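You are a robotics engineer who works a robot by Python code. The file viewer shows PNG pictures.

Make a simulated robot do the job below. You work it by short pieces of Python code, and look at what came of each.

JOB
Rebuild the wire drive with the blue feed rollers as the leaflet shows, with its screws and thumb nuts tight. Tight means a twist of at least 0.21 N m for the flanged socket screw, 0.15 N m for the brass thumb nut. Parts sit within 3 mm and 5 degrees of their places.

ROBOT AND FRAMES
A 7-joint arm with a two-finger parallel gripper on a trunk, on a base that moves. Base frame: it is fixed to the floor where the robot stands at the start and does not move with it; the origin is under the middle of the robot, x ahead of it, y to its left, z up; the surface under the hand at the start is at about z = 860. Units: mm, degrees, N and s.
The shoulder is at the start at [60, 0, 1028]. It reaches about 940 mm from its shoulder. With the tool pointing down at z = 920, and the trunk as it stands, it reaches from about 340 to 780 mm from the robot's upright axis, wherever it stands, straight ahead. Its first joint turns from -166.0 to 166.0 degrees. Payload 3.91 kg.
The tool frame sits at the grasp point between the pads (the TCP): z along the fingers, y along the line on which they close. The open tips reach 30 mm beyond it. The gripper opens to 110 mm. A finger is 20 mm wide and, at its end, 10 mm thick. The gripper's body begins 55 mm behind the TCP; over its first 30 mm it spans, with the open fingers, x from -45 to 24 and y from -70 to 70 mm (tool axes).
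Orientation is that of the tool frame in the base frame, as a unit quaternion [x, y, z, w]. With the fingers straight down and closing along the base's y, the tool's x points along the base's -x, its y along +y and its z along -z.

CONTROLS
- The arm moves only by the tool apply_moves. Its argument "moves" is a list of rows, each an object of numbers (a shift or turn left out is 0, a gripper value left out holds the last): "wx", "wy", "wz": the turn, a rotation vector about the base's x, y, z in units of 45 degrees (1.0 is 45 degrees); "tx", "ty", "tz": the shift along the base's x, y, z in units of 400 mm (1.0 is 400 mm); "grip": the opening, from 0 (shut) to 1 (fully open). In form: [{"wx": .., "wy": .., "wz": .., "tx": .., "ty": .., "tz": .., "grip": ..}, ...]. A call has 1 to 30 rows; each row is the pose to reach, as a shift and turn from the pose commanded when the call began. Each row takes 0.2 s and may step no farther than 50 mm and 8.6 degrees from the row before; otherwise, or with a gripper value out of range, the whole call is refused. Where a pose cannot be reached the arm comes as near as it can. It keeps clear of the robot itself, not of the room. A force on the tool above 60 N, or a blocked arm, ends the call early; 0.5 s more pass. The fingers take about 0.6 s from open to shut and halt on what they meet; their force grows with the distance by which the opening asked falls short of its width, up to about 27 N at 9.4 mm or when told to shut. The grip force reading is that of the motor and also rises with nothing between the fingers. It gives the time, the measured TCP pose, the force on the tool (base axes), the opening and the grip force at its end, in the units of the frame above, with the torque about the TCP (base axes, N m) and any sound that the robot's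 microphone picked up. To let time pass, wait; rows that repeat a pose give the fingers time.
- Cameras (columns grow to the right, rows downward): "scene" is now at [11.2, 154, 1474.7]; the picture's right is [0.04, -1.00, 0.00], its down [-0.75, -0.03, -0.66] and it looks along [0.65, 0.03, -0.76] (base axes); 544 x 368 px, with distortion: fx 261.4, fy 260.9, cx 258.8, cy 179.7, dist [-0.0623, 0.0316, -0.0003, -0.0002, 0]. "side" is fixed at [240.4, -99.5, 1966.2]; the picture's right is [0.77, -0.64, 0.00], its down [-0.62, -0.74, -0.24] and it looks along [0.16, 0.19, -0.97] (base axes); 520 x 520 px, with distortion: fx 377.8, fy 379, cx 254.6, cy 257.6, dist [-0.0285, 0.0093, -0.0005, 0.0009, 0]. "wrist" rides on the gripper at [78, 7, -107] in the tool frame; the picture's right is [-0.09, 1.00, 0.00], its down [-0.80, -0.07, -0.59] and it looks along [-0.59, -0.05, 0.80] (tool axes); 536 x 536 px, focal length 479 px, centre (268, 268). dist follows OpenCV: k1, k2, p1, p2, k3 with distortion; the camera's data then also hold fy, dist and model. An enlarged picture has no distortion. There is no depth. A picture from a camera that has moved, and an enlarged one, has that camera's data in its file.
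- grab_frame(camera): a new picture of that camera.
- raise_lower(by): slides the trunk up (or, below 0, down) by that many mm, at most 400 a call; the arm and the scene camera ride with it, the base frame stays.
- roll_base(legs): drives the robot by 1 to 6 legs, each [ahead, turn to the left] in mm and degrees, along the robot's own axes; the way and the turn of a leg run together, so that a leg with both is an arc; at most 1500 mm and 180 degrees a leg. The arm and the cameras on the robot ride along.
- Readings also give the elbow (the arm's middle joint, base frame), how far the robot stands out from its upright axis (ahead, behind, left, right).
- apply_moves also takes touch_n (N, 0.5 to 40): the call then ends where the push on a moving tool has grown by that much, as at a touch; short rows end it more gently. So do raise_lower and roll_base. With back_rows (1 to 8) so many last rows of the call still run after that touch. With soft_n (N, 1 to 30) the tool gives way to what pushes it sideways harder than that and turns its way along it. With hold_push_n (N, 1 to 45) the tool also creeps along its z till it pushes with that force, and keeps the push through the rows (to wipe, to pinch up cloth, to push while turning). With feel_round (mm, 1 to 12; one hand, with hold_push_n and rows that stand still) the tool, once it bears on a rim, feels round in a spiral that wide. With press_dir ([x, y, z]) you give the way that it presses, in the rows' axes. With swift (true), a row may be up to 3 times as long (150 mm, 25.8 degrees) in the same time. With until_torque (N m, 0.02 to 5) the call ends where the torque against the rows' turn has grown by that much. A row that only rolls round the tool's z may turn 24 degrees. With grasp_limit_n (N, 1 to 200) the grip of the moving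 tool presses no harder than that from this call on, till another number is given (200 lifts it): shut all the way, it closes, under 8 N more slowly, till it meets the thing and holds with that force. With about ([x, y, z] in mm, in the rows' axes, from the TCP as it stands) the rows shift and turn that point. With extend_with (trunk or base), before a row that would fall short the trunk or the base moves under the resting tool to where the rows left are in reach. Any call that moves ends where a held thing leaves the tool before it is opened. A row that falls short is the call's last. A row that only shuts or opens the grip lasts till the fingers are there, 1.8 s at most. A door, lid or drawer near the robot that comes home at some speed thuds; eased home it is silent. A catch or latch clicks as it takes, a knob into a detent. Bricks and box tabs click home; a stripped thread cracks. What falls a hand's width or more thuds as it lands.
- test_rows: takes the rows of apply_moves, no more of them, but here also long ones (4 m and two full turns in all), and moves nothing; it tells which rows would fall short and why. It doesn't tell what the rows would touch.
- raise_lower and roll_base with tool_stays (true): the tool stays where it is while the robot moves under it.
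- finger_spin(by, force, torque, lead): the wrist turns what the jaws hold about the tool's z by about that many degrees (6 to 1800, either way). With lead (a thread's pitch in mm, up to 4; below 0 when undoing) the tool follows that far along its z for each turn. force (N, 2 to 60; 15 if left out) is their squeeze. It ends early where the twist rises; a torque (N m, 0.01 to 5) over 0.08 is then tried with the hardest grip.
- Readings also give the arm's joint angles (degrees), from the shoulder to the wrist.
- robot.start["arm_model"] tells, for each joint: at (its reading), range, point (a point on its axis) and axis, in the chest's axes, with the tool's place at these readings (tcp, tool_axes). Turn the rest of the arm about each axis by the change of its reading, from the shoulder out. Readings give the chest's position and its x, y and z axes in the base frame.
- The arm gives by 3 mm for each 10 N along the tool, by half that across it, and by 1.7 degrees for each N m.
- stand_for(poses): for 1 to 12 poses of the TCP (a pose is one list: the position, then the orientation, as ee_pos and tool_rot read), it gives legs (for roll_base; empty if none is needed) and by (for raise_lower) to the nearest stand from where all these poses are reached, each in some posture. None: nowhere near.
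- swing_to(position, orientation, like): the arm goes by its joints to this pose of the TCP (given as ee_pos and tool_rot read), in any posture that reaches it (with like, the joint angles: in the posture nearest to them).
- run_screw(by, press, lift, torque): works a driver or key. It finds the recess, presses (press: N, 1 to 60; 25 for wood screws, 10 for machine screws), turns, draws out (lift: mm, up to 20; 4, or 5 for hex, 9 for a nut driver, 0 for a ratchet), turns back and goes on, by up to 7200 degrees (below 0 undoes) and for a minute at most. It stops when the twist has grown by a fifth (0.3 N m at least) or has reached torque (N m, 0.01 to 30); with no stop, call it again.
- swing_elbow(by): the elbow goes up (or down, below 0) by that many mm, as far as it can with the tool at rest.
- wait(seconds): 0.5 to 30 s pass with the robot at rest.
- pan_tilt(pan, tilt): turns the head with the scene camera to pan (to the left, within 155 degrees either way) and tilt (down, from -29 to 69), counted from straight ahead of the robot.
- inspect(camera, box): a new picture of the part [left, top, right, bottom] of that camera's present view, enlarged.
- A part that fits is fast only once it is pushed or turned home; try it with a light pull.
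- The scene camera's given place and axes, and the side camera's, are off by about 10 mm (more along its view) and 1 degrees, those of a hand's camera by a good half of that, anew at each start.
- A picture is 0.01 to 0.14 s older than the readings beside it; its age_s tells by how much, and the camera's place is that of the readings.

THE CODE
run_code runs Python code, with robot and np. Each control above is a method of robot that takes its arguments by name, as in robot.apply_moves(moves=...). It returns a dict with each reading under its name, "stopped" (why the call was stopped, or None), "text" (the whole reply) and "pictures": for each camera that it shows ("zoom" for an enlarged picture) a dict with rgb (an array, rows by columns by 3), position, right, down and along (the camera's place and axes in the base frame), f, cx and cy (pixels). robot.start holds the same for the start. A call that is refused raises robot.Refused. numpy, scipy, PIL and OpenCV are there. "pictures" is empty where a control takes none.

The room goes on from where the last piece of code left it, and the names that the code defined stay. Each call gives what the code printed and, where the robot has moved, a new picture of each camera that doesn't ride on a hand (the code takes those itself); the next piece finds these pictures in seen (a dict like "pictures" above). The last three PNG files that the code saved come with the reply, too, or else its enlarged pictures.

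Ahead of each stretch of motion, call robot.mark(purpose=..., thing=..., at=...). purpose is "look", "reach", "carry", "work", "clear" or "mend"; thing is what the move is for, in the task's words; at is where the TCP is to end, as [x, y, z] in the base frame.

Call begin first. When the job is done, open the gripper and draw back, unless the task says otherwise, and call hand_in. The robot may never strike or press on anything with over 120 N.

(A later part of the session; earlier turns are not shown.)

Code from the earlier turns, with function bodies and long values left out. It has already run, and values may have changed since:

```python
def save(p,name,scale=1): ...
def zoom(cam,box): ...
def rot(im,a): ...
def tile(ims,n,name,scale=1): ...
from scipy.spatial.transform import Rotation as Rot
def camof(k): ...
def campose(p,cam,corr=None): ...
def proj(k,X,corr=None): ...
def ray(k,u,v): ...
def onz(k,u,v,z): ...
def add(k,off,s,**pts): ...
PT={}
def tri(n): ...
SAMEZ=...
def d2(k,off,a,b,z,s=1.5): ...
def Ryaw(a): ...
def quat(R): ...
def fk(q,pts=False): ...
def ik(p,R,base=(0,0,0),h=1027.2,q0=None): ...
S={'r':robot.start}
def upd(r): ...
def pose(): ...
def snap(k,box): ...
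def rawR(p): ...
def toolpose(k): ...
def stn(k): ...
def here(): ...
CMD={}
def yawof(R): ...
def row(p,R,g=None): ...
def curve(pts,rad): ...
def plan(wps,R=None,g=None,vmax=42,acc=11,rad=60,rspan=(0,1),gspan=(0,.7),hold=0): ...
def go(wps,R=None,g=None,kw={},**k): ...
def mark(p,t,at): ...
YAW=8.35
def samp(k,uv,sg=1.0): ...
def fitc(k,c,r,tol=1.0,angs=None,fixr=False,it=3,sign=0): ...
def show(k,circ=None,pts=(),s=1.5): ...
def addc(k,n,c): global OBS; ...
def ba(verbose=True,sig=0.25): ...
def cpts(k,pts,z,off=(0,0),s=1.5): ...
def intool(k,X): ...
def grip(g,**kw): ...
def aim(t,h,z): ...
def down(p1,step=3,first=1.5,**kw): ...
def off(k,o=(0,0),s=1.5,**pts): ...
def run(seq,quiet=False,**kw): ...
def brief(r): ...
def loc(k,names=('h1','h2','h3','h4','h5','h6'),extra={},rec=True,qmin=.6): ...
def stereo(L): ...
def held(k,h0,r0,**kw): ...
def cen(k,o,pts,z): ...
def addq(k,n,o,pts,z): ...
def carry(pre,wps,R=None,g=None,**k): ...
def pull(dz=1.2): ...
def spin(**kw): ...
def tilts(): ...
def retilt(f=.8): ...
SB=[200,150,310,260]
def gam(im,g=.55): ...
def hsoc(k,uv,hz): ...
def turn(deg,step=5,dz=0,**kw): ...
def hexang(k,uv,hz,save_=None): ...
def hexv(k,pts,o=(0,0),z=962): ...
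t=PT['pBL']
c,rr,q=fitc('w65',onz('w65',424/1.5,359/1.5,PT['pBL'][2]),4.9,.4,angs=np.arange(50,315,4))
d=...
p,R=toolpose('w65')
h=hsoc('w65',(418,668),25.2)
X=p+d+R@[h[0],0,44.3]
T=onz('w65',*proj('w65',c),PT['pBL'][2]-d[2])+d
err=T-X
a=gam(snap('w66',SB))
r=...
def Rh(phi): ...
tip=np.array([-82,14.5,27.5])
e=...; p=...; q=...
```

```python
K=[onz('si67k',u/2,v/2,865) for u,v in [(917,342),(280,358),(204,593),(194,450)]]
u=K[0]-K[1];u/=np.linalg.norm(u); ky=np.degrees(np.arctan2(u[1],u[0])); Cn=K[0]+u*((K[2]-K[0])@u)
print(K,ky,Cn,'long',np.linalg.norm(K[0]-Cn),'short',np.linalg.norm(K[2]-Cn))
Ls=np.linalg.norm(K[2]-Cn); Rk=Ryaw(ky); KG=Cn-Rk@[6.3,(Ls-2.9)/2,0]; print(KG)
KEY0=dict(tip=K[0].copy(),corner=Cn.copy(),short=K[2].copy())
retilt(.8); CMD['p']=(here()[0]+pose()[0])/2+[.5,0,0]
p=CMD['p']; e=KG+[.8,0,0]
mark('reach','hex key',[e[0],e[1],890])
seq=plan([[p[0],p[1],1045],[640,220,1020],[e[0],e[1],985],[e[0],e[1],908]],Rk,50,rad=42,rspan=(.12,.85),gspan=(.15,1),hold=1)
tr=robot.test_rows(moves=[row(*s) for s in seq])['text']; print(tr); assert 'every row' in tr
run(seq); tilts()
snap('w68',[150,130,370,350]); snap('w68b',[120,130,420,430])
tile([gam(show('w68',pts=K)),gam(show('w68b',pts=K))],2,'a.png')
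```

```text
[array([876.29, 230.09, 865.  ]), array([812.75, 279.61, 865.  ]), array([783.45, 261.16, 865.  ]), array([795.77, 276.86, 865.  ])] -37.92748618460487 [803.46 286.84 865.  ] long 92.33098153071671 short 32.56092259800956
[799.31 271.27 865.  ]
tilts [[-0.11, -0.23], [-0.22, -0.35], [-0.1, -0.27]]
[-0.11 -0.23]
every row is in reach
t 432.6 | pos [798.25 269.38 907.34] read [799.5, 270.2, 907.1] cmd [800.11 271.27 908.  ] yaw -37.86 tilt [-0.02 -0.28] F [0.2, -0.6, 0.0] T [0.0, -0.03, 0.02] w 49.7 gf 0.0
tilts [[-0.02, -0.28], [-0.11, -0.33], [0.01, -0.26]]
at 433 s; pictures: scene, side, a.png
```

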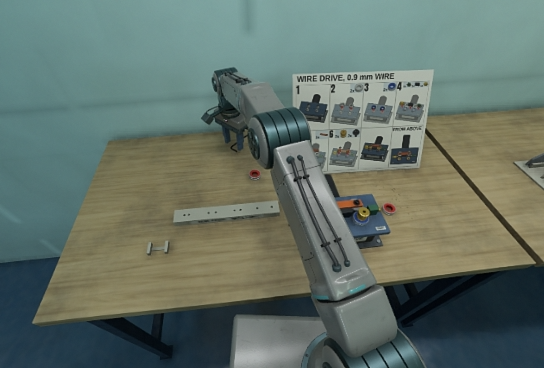

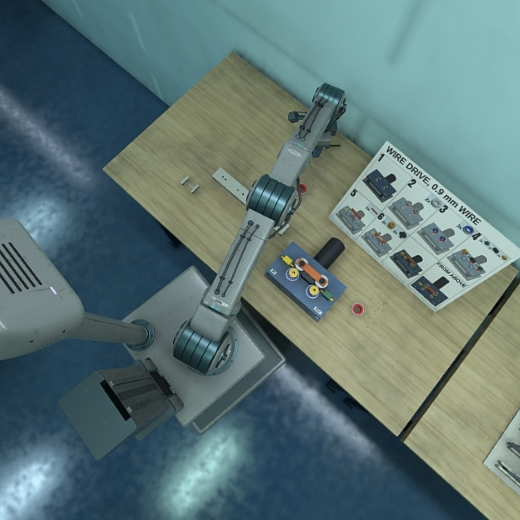

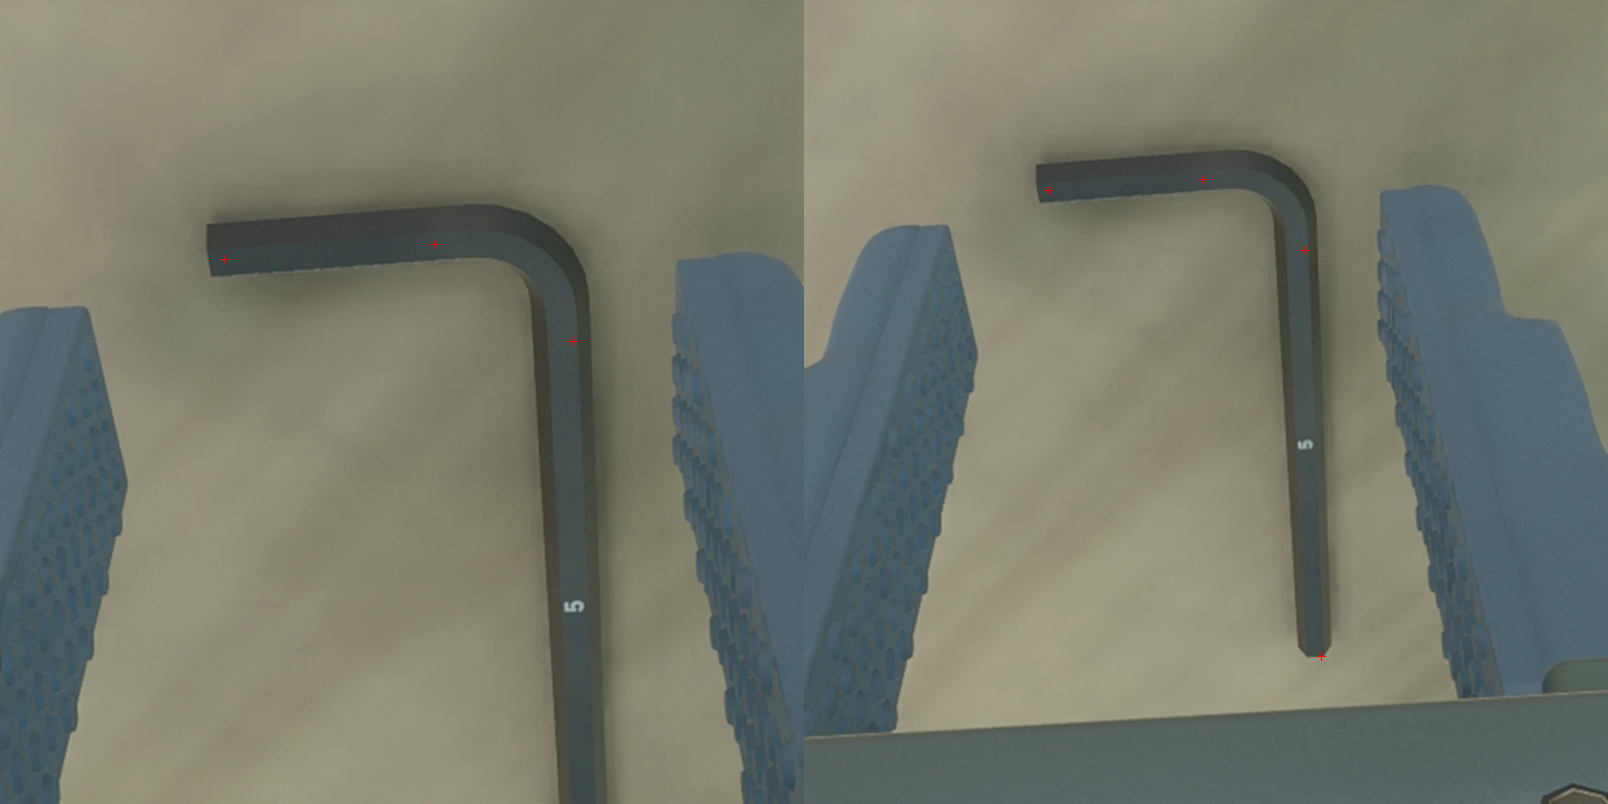

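```python
hz=42.3
Sx=hsoc('w68',(210,262),hz); L1=hsoc('w68',(563,345),hz); L2=hsoc('w68',(583,800),hz); Tt=hsoc('w68b',(1315-804,656),hz); print(Sx,L1,L2,Tt)
dx=Sx[0]-6.3; dy=(Sx[1]+L1[1]+2.9)/2; print(dx,dy)
retilt(.8)
p0=CMD['p']; p1=p0+Rk@[dx,dy,0]
seq=[(np.array([p1[0],p1[1],z]),Rk,None) for z in np.linspace(p0[2]-4,p0[2]-20,8)]
r=run(seq,touch_n=2.5)
a=gam(snap('w69',[150,130,370,350]))
assert r['stopped']
p=CMD['p']+[0,0,.4]
r=run([(p,CMD['R'],None),(p,CMD['R'],0)])
KPICK=dict(p=CMD['p'].copy(),R=CMD['R'].copy())
tile([a,gam(snap('w70',[150,130,370,350])),gam(snap('w70b',[120,130,420,430]))],2,'a.png',1.5)
```

```text
[  6.61 -16.8   42.3 ] [-5.4  16.13 42.3 ] [-68.43  16.    42.3 ] [-85.08  15.98  42.3 ]
0.3149728011441626 1.1137494373728962
tilts [[-0.02, -0.28], [-0.11, -0.33], [0.01, -0.26]]
[-0.03 -0.23]
t 435.0 | pos [798.79 271.4  890.54] read [798.5, 273.4, 890.2] cmd [800.55 272.35 890.34] yaw -37.87 tilt [-0.16  0.11] F [1.0, 0.5, 0.6] T [-0.01, 0.01, 0.02] w 49.7 gf 0.0
   >> stopped in row 8: the force on the tool changed by as much as was asked; the commanded pose now lies on the row's line, as far along as the tool got
t 436.1 | pos [798.96 270.77 890.74] read [800.1, 271.5, 891.5] cmd [800.55 272.35 890.74] yaw -37.88 tilt [-0.22  0.05] F [0.4, 0.0, 0.5] T [0.02, -0.01, -0.01] w 4.5 gf 26.6
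   >> stopped in row 2: the held thing left the tool; the commanded pose is now the measured one
at 436 s; pictures: scene, side, a.png
```

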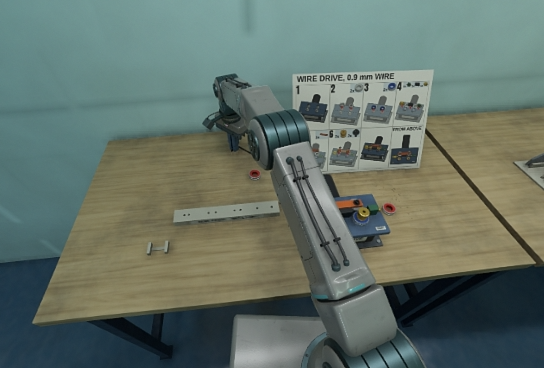

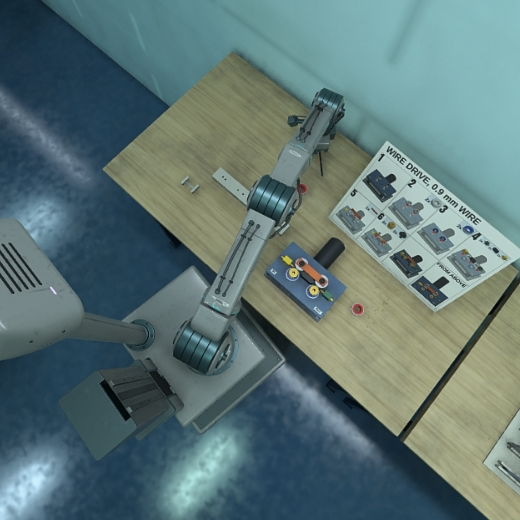

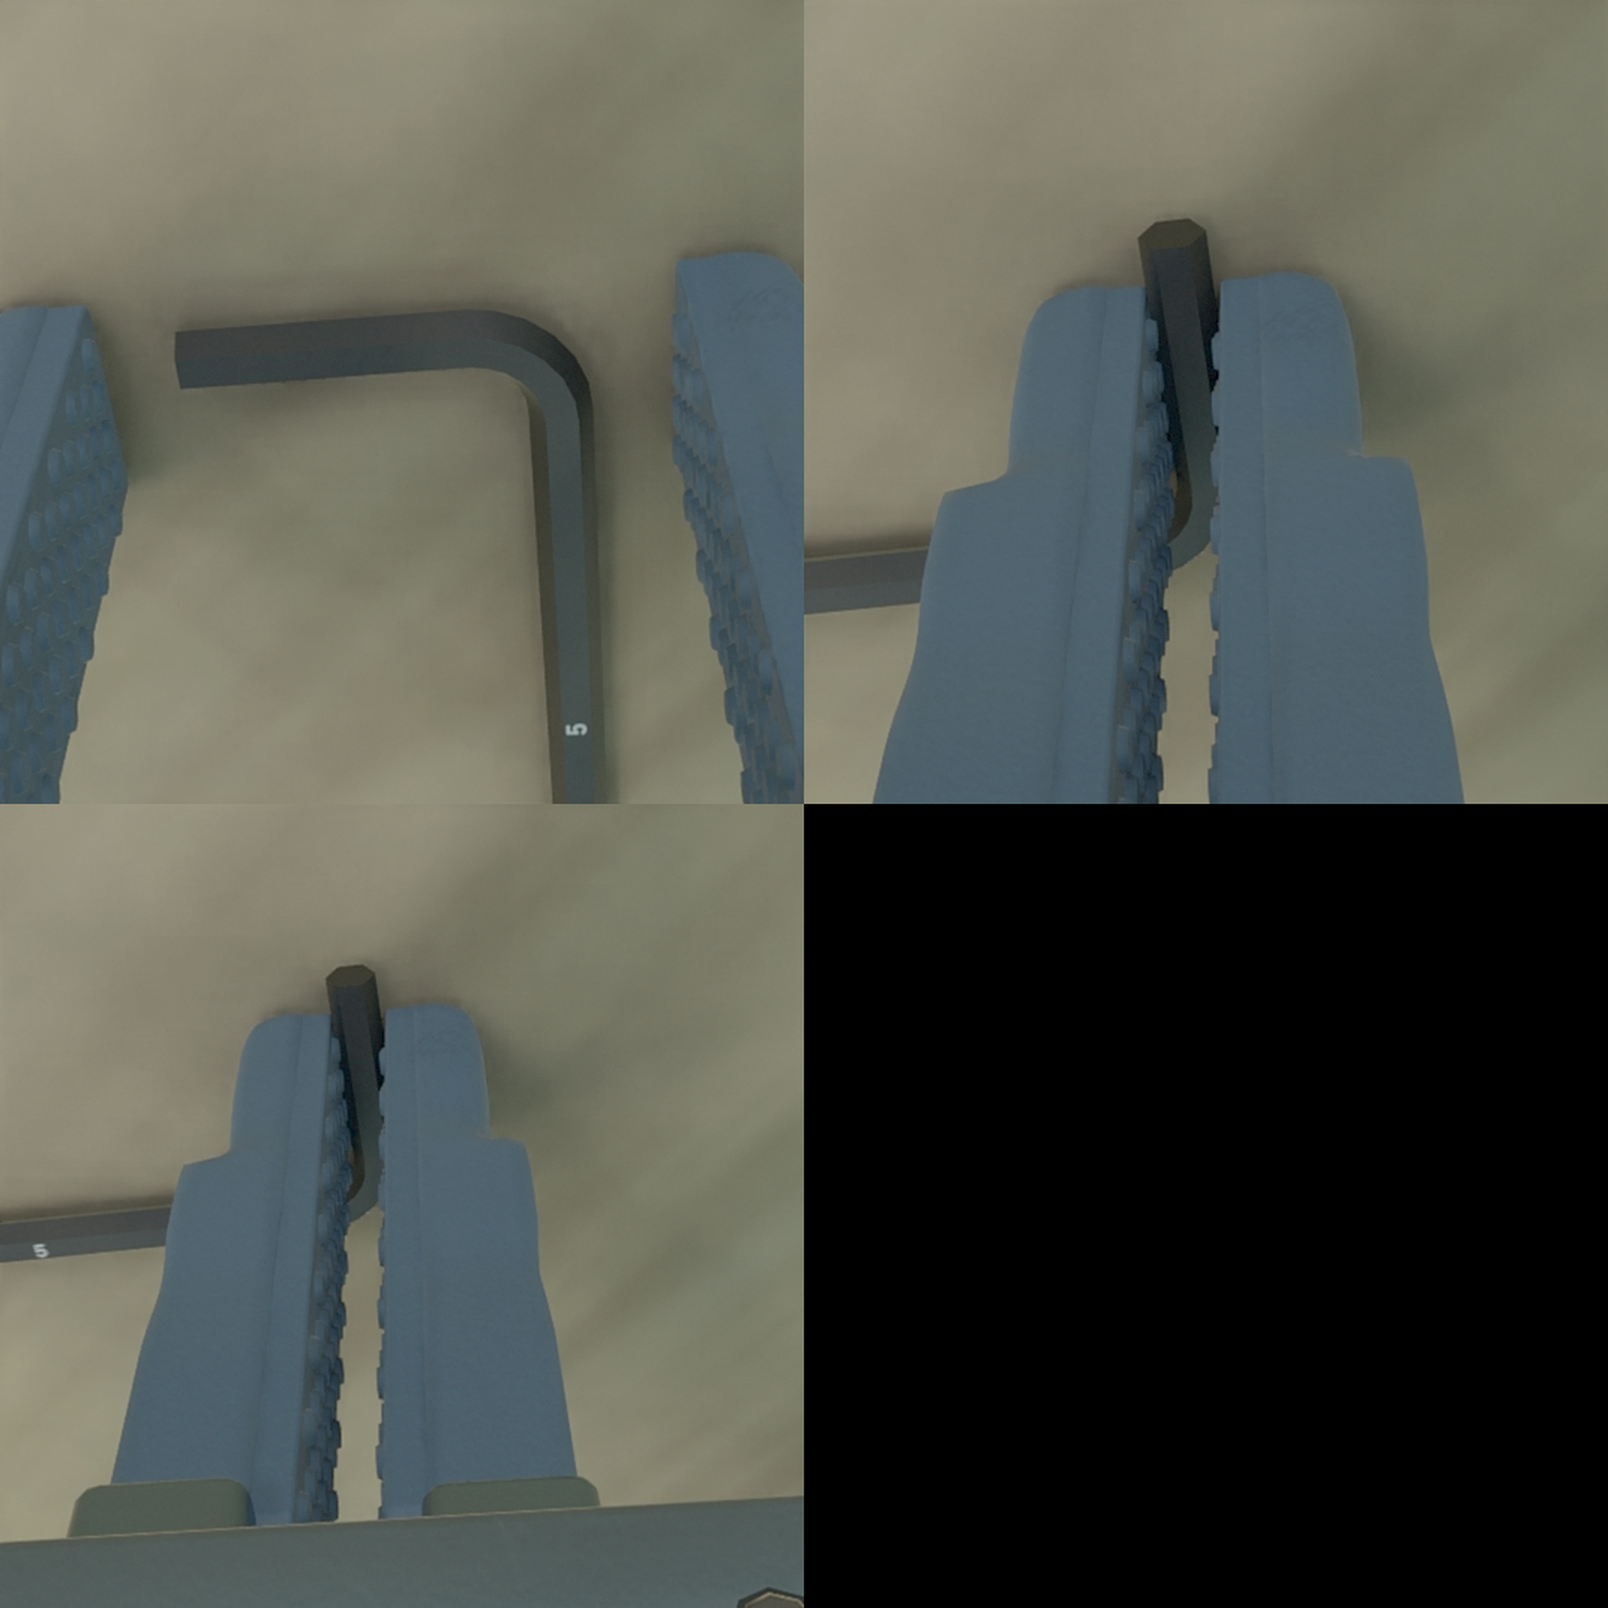

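```python
CMD['p']=(here()[0]+pose()[0])/2+[.5,0,0]; retilt(.7)
snap('w71',[0,130,300,430])
mark('mend','hex key',[520,205,965])
p=CMD['p']
r=run([(p+[0,0,z],CMD['R'],None) for z in (3,10,19,25)])
snap('w72',[0,130,300,430])
tile([gam(show('w71')),gam(show('w72'))],2,'a.png')
```

```text
tilts [[-0.22, 0.05], [-0.18, 0.18], [-0.15, 0.11]]
[-0.13  0.08]
t 437.4 | pos [798.9  270.84 915.33] read [799.9, 272.8, 915.7] cmd [800.03 271.13 916.12] yaw -37.86 tilt [-0.04  0.13] F [1.0, 0.6, -0.6] T [-0.02, 0.03, -0.01] w 4.4 gf 27.2
at 437 s; pictures: scene, side, a.png
```

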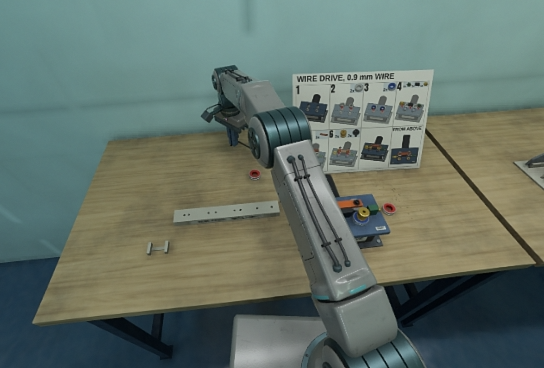

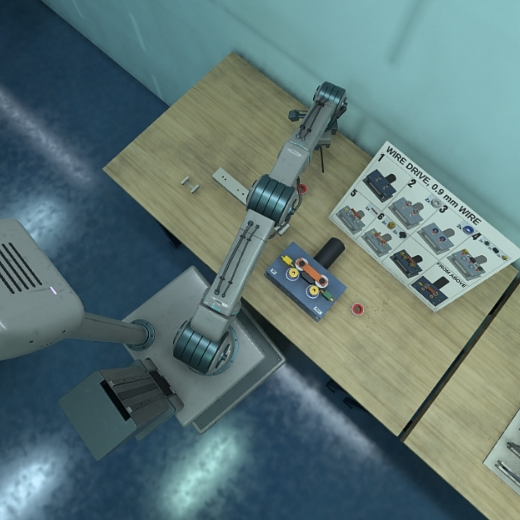

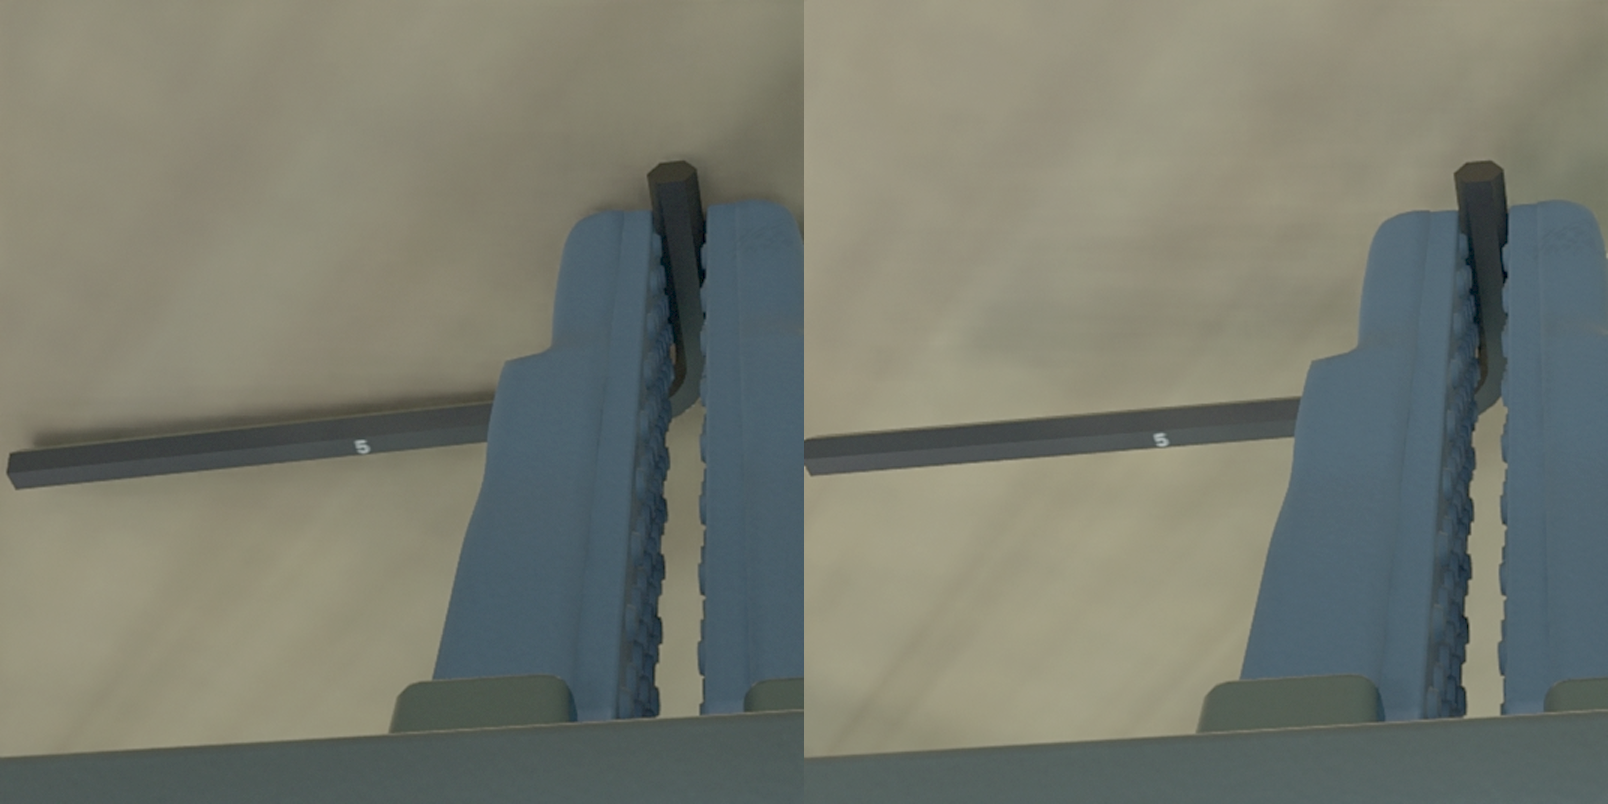

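```python
print('label',hsoc('w68',(574,606),42.3))
for k,o,pts in (('w71',0,[(12,481),(362,447),(673,181)]),('w72',804,[(807,467),(1161,440),(1479,181)])):
    print(k,[hsoc(k,(u-o,v),25).round(1).tolist() for u,v in pts])
snap('si72',[305,135,345,175]); snap('si72r',[258,200,298,240]); snap('sc72r',[245,194,285,221])
PT['rs1']=PT['s1']-[0,0,7.3]
for k in ('si72r','sc72r'):
    for n in ('rs1','rs2'):
        c,rr,q=fitc(k,PT[n],3.3,1.5,it=4,sign=1); print(k,n,c,rr,q)
        if q>.6: addc(k,n,c)
SAMEZ[1].append('rs1'); ba(False,sig=.6); print(PT['rs1'],PT['rs2']); print(fitc('w63b',PT['rs2'],3.3,1.8,it=5,sign=1))
tile([show('si72'),show('si72r'),show('sc72r')],2,'a.png')
def Ry(phi):
    z=np.array([np.cos(np.radians(phi)),np.sin(np.radians(phi)),0]);y=np.array([0,0,1.]);return np.stack([np.cross(y,z),y,z],1)
tipT=np.array([-14,-92,27.])
for phi in (-25,-35,-45):
    R=Ry(phi); e=PT['rs1']+[0,0,10]-R@tipT; p=CMD['p']
    seq=plan([[p[0]-10,p[1],1020],[e[0],e[1],1030],e],R,rad=50,rspan=(.12,.9),vmax=30,acc=7,hold=1)
    print(phi,len(seq),e,robot.test_rows(moves=[row(*s) for s in seq])['text'],ik(e,R,(95.2,0,0),1026.5,[-50,35,0,120,-80,80,60]))
    print(' min tip z',min((s[0]+s[1]@tipT)[2] for s in seq[3:-4]))
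```

```text
label [-38.5   16.01  42.3 ]
w71 [[-21.0, -92.8, 25.0], [-19.3, -44.9, 25.0], [15.9, -0.2, 25.0]]
w72 [[-18.5, -93.0, 25.0], [-18.1, -45.2, 25.0], [15.9, 0.0, 25.0]]
si72r rs1 [534.02 179.91 880.61] 2.19 0.3
si72r rs2 [540.28 140.58 880.7 ] 3.44 0.48
sc72r rs1 [534.47 179.54 880.61] 3.34 0.99
sc72r rs2 [540.24 139.89 880.7 ] 3.35 0.97
  res si_drive cFL [ 0.27 -2.71]
  res w1b grn [0.37 2.52]
{'scene': array([ 2.86, -7.42,  2.92,  0.52, -0.33,  0.75]), 'side': array([-0.35,  0.4 , -3.03,  0.3 , -0.08, -0.39]), 'wrist': array([ 2.8 , -5.84, -1.89,  0.39,  0.37, -0.06])} {'fw': 9.59, 'fz': 29.95, 'fb': 1.12} 0.632312801010947
station offsets max [1.4  1.2  1.19]
[534.27 179.29 881.05] [540.11 139.66 881.05]
(array([540.03, 138.51, 881.05]), 3.28, 0.91)
-25 23 [515.72 203.39 983.05] every row is in reach (array([-59.2 ,  33.74,  -0.3 , 136.54, -95.93,  88.82, -99.66]), np.float64(0.00018977513665218682))
 min tip z 914.7873599442362
-35 24 [520.18 206.25 983.05] would fall short: row 19, 20, 21, 22, 23, 24 (row 19: the arm would meet the robot's body; short by 18.0 mm and 7.0 degrees; another posture of the arm reaches the last pose; with extend_with the robot looks for a place from which the rows are in reach) (array([ -58.49,   35.97,    0.21,  129.31,  -86.49,   91.05, -104.69]), np.float64(0.00019053920688489722))
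 min tip z 913.2554475363472
-45 25 [525.08 208.28 983.05] would fall short: row 23, 24, 25 (row 23: the arm would meet the robot's body; short by 10.0 mm and 0.0 degrees; another posture of the arm reaches the last pose; with extend_with the robot looks for a place from which the rows are in reach) (array([ -56.94,   38.55,    0.68,  121.92,  -78.37,   94.53, -109.03]), np.float64(0.00019040683211382062))
 min tip z 911.865408898895
at 437 s; pictures: scene, side, a.png
```

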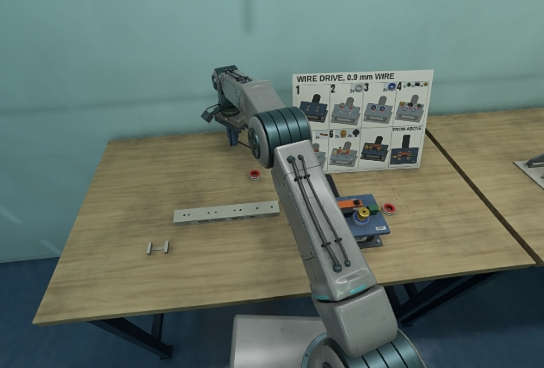

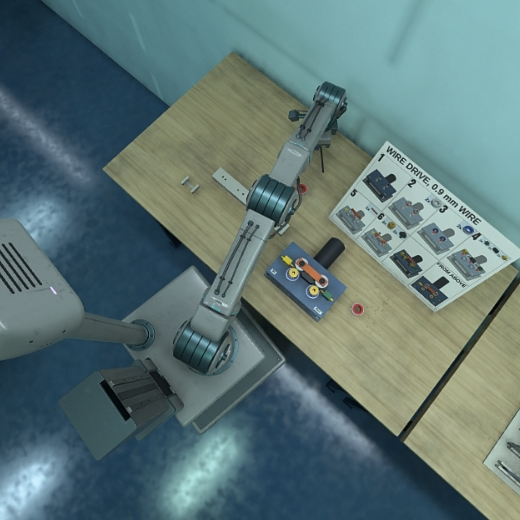

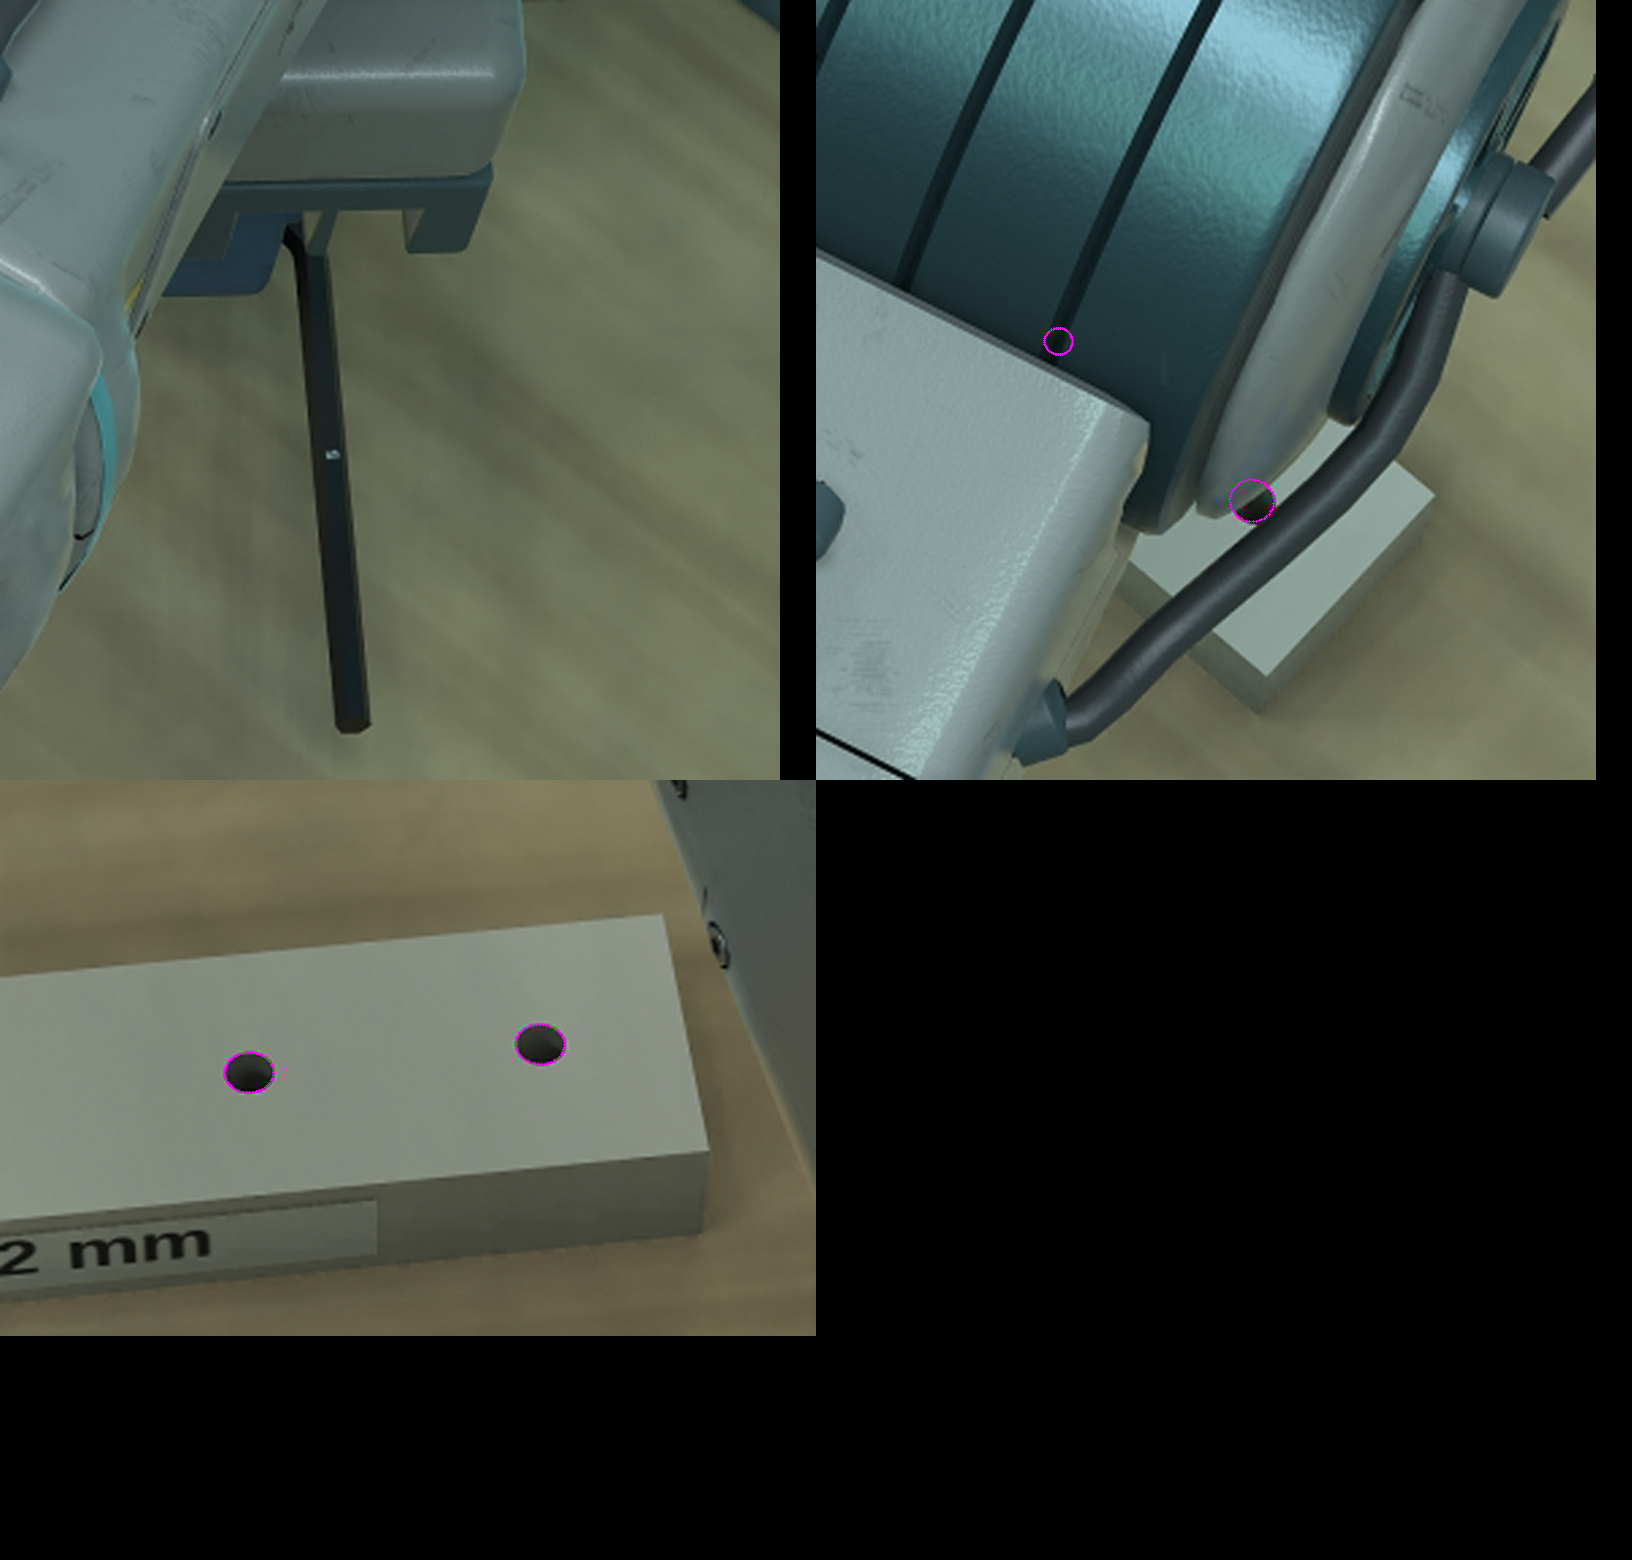

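```python
tipT=np.array([-17.5,-92,27.])
def jac(q):
    p0,R0_=fk(q);J=np.zeros((6,7))
    for i in range(7):
        d=q.copy();d[i]+=.01;p,R=fk(d);J[:,i]=np.r_[(p-p0)/1000,Rot.from_matrix(R@R0_.T).as_rotvec()]/np.radians(.01)
    return J
CH=np.array([95.2,0,1026.5])
def follow(seq,q=None):
    q=np.array(S['r']['joint angles'],float) if q is None else q.copy()
    for p,R,_ in seq:
        for it in range(8):
            a,b=fk(q);e=np.r_[(p-CH-a)/1000,Rot.from_matrix(R@b.T).as_rotvec()];q+=np.degrees(np.linalg.pinv(jac(q))@e)*.6
    return q.round(0),(fk(q,True)[2]+CH)[[3,5]].round(0)
for hole in ('rs1','rs2'):
  for phi in (-15,-20,-25,-30,-40,-55):
    R=Ry(phi); e=PT[hole]+[0,0,10]-R@tipT; p=CMD['p']
    seq=plan([[p[0]-10,p[1],1020],[e[0],e[1],1030],e],R,rad=50,rspan=(.12,.9),vmax=30,acc=7)
    seq+=[(e-[0,0,15],R,None),(e-[0,0,30],R,None),(e-[0,0,30]-R[:,2]*12,R,None)]
    if len(seq)>30: seq=seq[2:]
    print(hole,phi,robot.test_rows(moves=[row(*s) for s in seq[-30:]])['text'][:120],[x.tolist() for x in follow(seq)])
```

```text
rs1 -15 every row is in reach [[-127.0, 98.0, -79.0, 142.0, 30.0, -1.0, 164.0], [[-43.0, 320.0, 964.0], [303.0, 259.0, 953.0]]]
rs1 -20 every row is in reach [[-127.0, 99.0, -80.0, 139.0, 19.0, 7.0, 175.0], [[-38.0, 322.0, 958.0], [311.0, 279.0, 953.0]]]
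rs1 -25 every row is in reach [[-125.0, 98.0, -80.0, 135.0, 9.0, 14.0, 184.0], [[-30.0, 328.0, 967.0], [321.0, 298.0, 953.0]]]
rs1 -30 would fall short: row 18, 19, 20, 21, 22, 23, 24, 25 (row 18: the arm would meet the robot's body; short by 22.0 mm and  [[-123.0, 95.0, -80.0, 131.0, -0.0, 21.0, 192.0], [[-18.0, 338.0, 985.0], [332.0, 317.0, 953.0]]]
rs1 -40 would fall short: row 20, 21, 22, 23, 24, 25, 26 (row 20: the arm would meet the robot's body; short by 16.0 mm and 0.0  [[-117.0, 87.0, -76.0, 124.0, -14.0, 35.0, 204.0], [[17.0, 356.0, 1037.0], [359.0, 350.0, 953.0]]]
rs1 -55 every row is in reach [[-105.0, 76.0, -67.0, 112.0, -24.0, 56.0, 212.0], [[91.0, 368.0, 1103.0], [409.0, 389.0, 953.0]]]
rs2 -15 would fall short: row 17, 18, 19, 20, 21, 22, 24 (row 17: joint 4 at its end (1 is at the shoulder); short by 8.0 mm and [[-123.0, 94.0, -75.0, 148.0, 38.0, -12.0, 156.0], [[-21.0, 337.0, 991.0], [309.0, 220.0, 953.0]]]
rs2 -20 every row is in reach [[-124.0, 98.0, -78.0, 144.0, 26.0, -1.0, 169.0], [[-23.0, 332.0, 964.0], [317.0, 240.0, 953.0]]]
rs2 -25 every row is in reach [[-123.0, 99.0, -79.0, 141.0, 15.0, 7.0, 179.0], [[-17.0, 334.0, 961.0], [326.0, 259.0, 953.0]]]
rs2 -30 every row is in reach [[-121.0, 97.0, -80.0, 137.0, 6.0, 14.0, 187.0], [[-8.0, 341.0, 972.0], [338.0, 277.0, 953.0]]]
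rs2 -40 would fall short: row 20, 21, 22, 23, 24, 25, 26 (row 20: the arm would meet the robot's body; short by 6.0 mm and 0.0 d [[-116.0, 90.0, -77.0, 129.0, -11.0, 28.0, 201.0], [[22.0, 357.0, 1017.0], [365.0, 310.0, 953.0]]]
rs2 -55 every row is in reach [[-105.0, 78.0, -69.0, 118.0, -24.0, 49.0, 212.0], [[92.0, 371.0, 1093.0], [415.0, 350.0, 953.0]]]
at 437 s; pictures: scene, side
```

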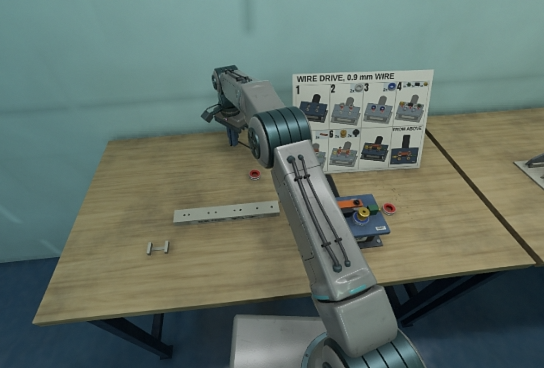

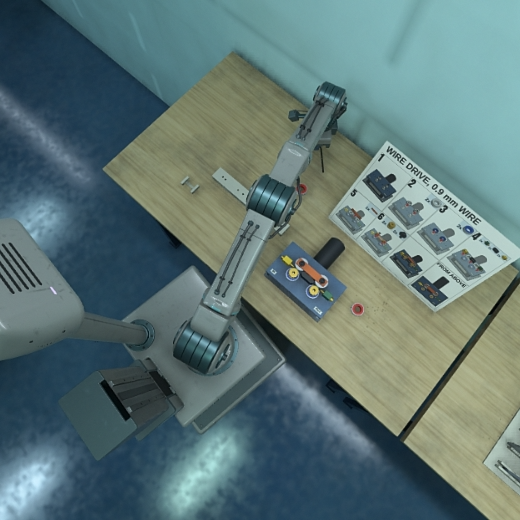

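```python
qn=np.array(S['r']['joint angles'],float); print(qn)
def jplan(wps,R,qgoal,q0=None,span=(.1,.92),**k):
    q0=np.array(S['r']['joint angles'],float) if q0 is None else q0
    C,s=curve([CMD['p']]+list(wps),k.get('rad',50)); L=s[-1]
    E0=Rot.from_matrix(CMD['R']@fk(q0)[1].T).as_rotvec(); E1=Rot.from_matrix(R@fk(qgoal)[1].T).as_rotvec()
    for n in range(k.get('nmin',8),30):
        v=np.array([min((i+.7),(n-i-.5),3) for i in range(n)]); u=np.cumsum(v)/v.sum(); f=np.clip((u-span[0])/(span[1]-span[0]),0,1)
        seq=[(np.array([np.interp(a*L,s,C[:,j]) for j in range(3)]),Rot.from_matrix(Rot.from_rotvec(E0*(1-b)+E1*b).as_matrix()@fk(q0+(qgoal-q0)*b)[1]).as_matrix(),None) for a,b in zip(u,f)]
        Rs=[CMD['R']]+[x[1] for x in seq]
        if max(np.degrees(Rot.from_matrix(b@a.T).magnitude()) for a,b in zip(Rs[:-1],Rs[1:]))<8.4 and L*v.max()/v.sum()<42: return seq
    raise ValueError
for phi in (-35,-45):
    R=Ry(phi); e=PT['rs1']+[0,0,9]-R@tipT; p=CMD['p']
    qg,_=ik(e,R,(95.2,0,0),1026.5,[-57,38,0,122,-80,93,-107])
    seq=jplan([[p[0]-10,p[1],1030],[e[0],e[1],1035],e],R,qg)
    print(phi,len(seq),qg,robot.test_rows(moves=[row(*s) for s in seq+[(e-[0,0,30],R,None)]])['text'][:150],[x.tolist() for x in follow(seq)])
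    print(np.array([np.r_[s[0]+s[1]@tipT,s[0]+s[1]@[0,0,-205],s[0]+s[1]@[95,7,-107]] for s in seq[::2]]).round(0))
```

```text
[-22.1  61.4   1.9  44.   -1.5  74.7  61.3]
Traceback (most recent call last):
  File "code79", line 16, in <module>
    seq=jplan([[p[0]-10,p[1],1030],[e[0],e[1],1035],e],R,qg)
  File "code79", line 12, in jplan
    raise ValueError
ValueError
at 437 s; pictures: none, as the robot has not moved
```

```python
phi=-40; R=Ry(phi); e=PT['rs1']+[0,0,45]-R@tipT
qg,er=ik(e,R,(95.2,0,0),1026.5,[-57,33,0,122,-80,93,-107]); pl=np.array([750,275,1020.])
ql,_=ik(pl,CMD['R'],(95.2,0,0),1026.5,qn); print(e,qg,er,ql)
out=[]
for t in np.linspace(0,1,13):
    p,Rr=fk(ql+(qg-ql)*t); p=p+CH; out.append(np.r_[p+Rr@tipT,p+Rr@[0,0,-205],p+Rr@[95,7,-107],p])
print(np.array(out).round(0))
```

```text
[ 524.84  210.05 1018.05] [ -58.1    32.31    0.03  125.4   -82.49   93.08 -112.09] 6.023564022909721e-06 [-24.73  47.34   0.14  53.93   0.02  78.81  62.74]
[[ 707.  192.  993.  750.  275. 1225.  680.  339. 1127.  750.  275. 1020.]
 [ 707.  173.  988.  729.  299. 1203.  637.  322. 1104.  721.  268. 1000.]
 [ 710.  164.  987.  704.  321. 1181.  604.  299. 1091.  693.  259.  986.]
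 [ 715.  164.  986.  676.  340. 1160.  580.  274. 1088.  667.  249.  976.]
 [ 716.  174.  982.  646.  355. 1139.  568.  253. 1092.  643.  238.  971.]
 [ 712.  189.  974.  614.  367. 1120.  565.  241. 1101.  622.  227.  970.]
 [ 700.  205.  962.  580.  375. 1101.  567.  239. 1109.  604.  217.  973.]
 [ 680.  218.  948.  545.  379. 1083.  572.  249. 1114.  588.  209.  978.]
 [ 653.  225.  933.  509.  380. 1067.  574.  268. 1113.  574.  203.  985.]
 [ 622.  224.  921.  473.  376. 1052.  570.  293. 1102.  561.  201.  993.]
 [ 590.  215.  914.  437.  368. 1039.  557.  319. 1083.  550.  201. 1002.]
 [ 560.  198.  916.  402.  357. 1028.  534.  340. 1056.  538.  204. 1010.]
 [ 534.  179.  926.  368.  342. 1018.  504.  352. 1025.  525.  210. 1018.]]
at 437 s; pictures: none, as the robot has not moved
```

```python
e=PT['rs1']+[0,0,25]-R@tipT; qg,er=ik(e,R,(95.2,0,0),1026.5,qg)
mark('carry','hex key',e-[0,0,43])
r=go([[CMD['p'][0]-5,CMD['p'][1],970],pl]); assert 3<r['width']<6
r=upd(robot.swing_to(position=[float(v) for v in e],orientation=quat(R),like=[float(v) for v in qg]))
CMD['p'],CMD['R']=e.copy(),R.copy(); brief(r); print(r['joint angles'])
snap('w73',[0,130,300,430]); snap('w73b',[0,0,536,536]); snap('si73',[255,190,300,235]); snap('sc73',[235,165,305,213])
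tile([gam(show('w73',pts=[PT[n] for n in ('rs1','rs2','rFR','rBR')]),.8),show('w73b'),show('si73',pts=[PT['rs1']]),show('sc73')],2,'a.png')
```

```text
t 439.1 | pos [ 749.9   274.08 1019.11] read [749.2, 275.1, 1019.2] cmd [ 750.  275. 1020.] yaw -37.80 tilt [-0.13  0.07] F [-0.4, 0.2, 0.4] T [0.0, 0.02, -0.01] w 4.4 gf 26.8
t 444.4 | pos [523.86 209.94 998.85] read [526.6, 210.3, 998.5] cmd [524.84 210.05 998.05] yaw -130.12 tilt [ 43.81 -36.92] F [-0.7, -0.7, -0.9] T [0.05, 0.0, -0.01] w 4.4 gf 27.4
[-57.5, 35.5, 0.5, 125.0, -82.4, 93.0, -109.4]
at 444 s; pictures: scene, side, a.png
```

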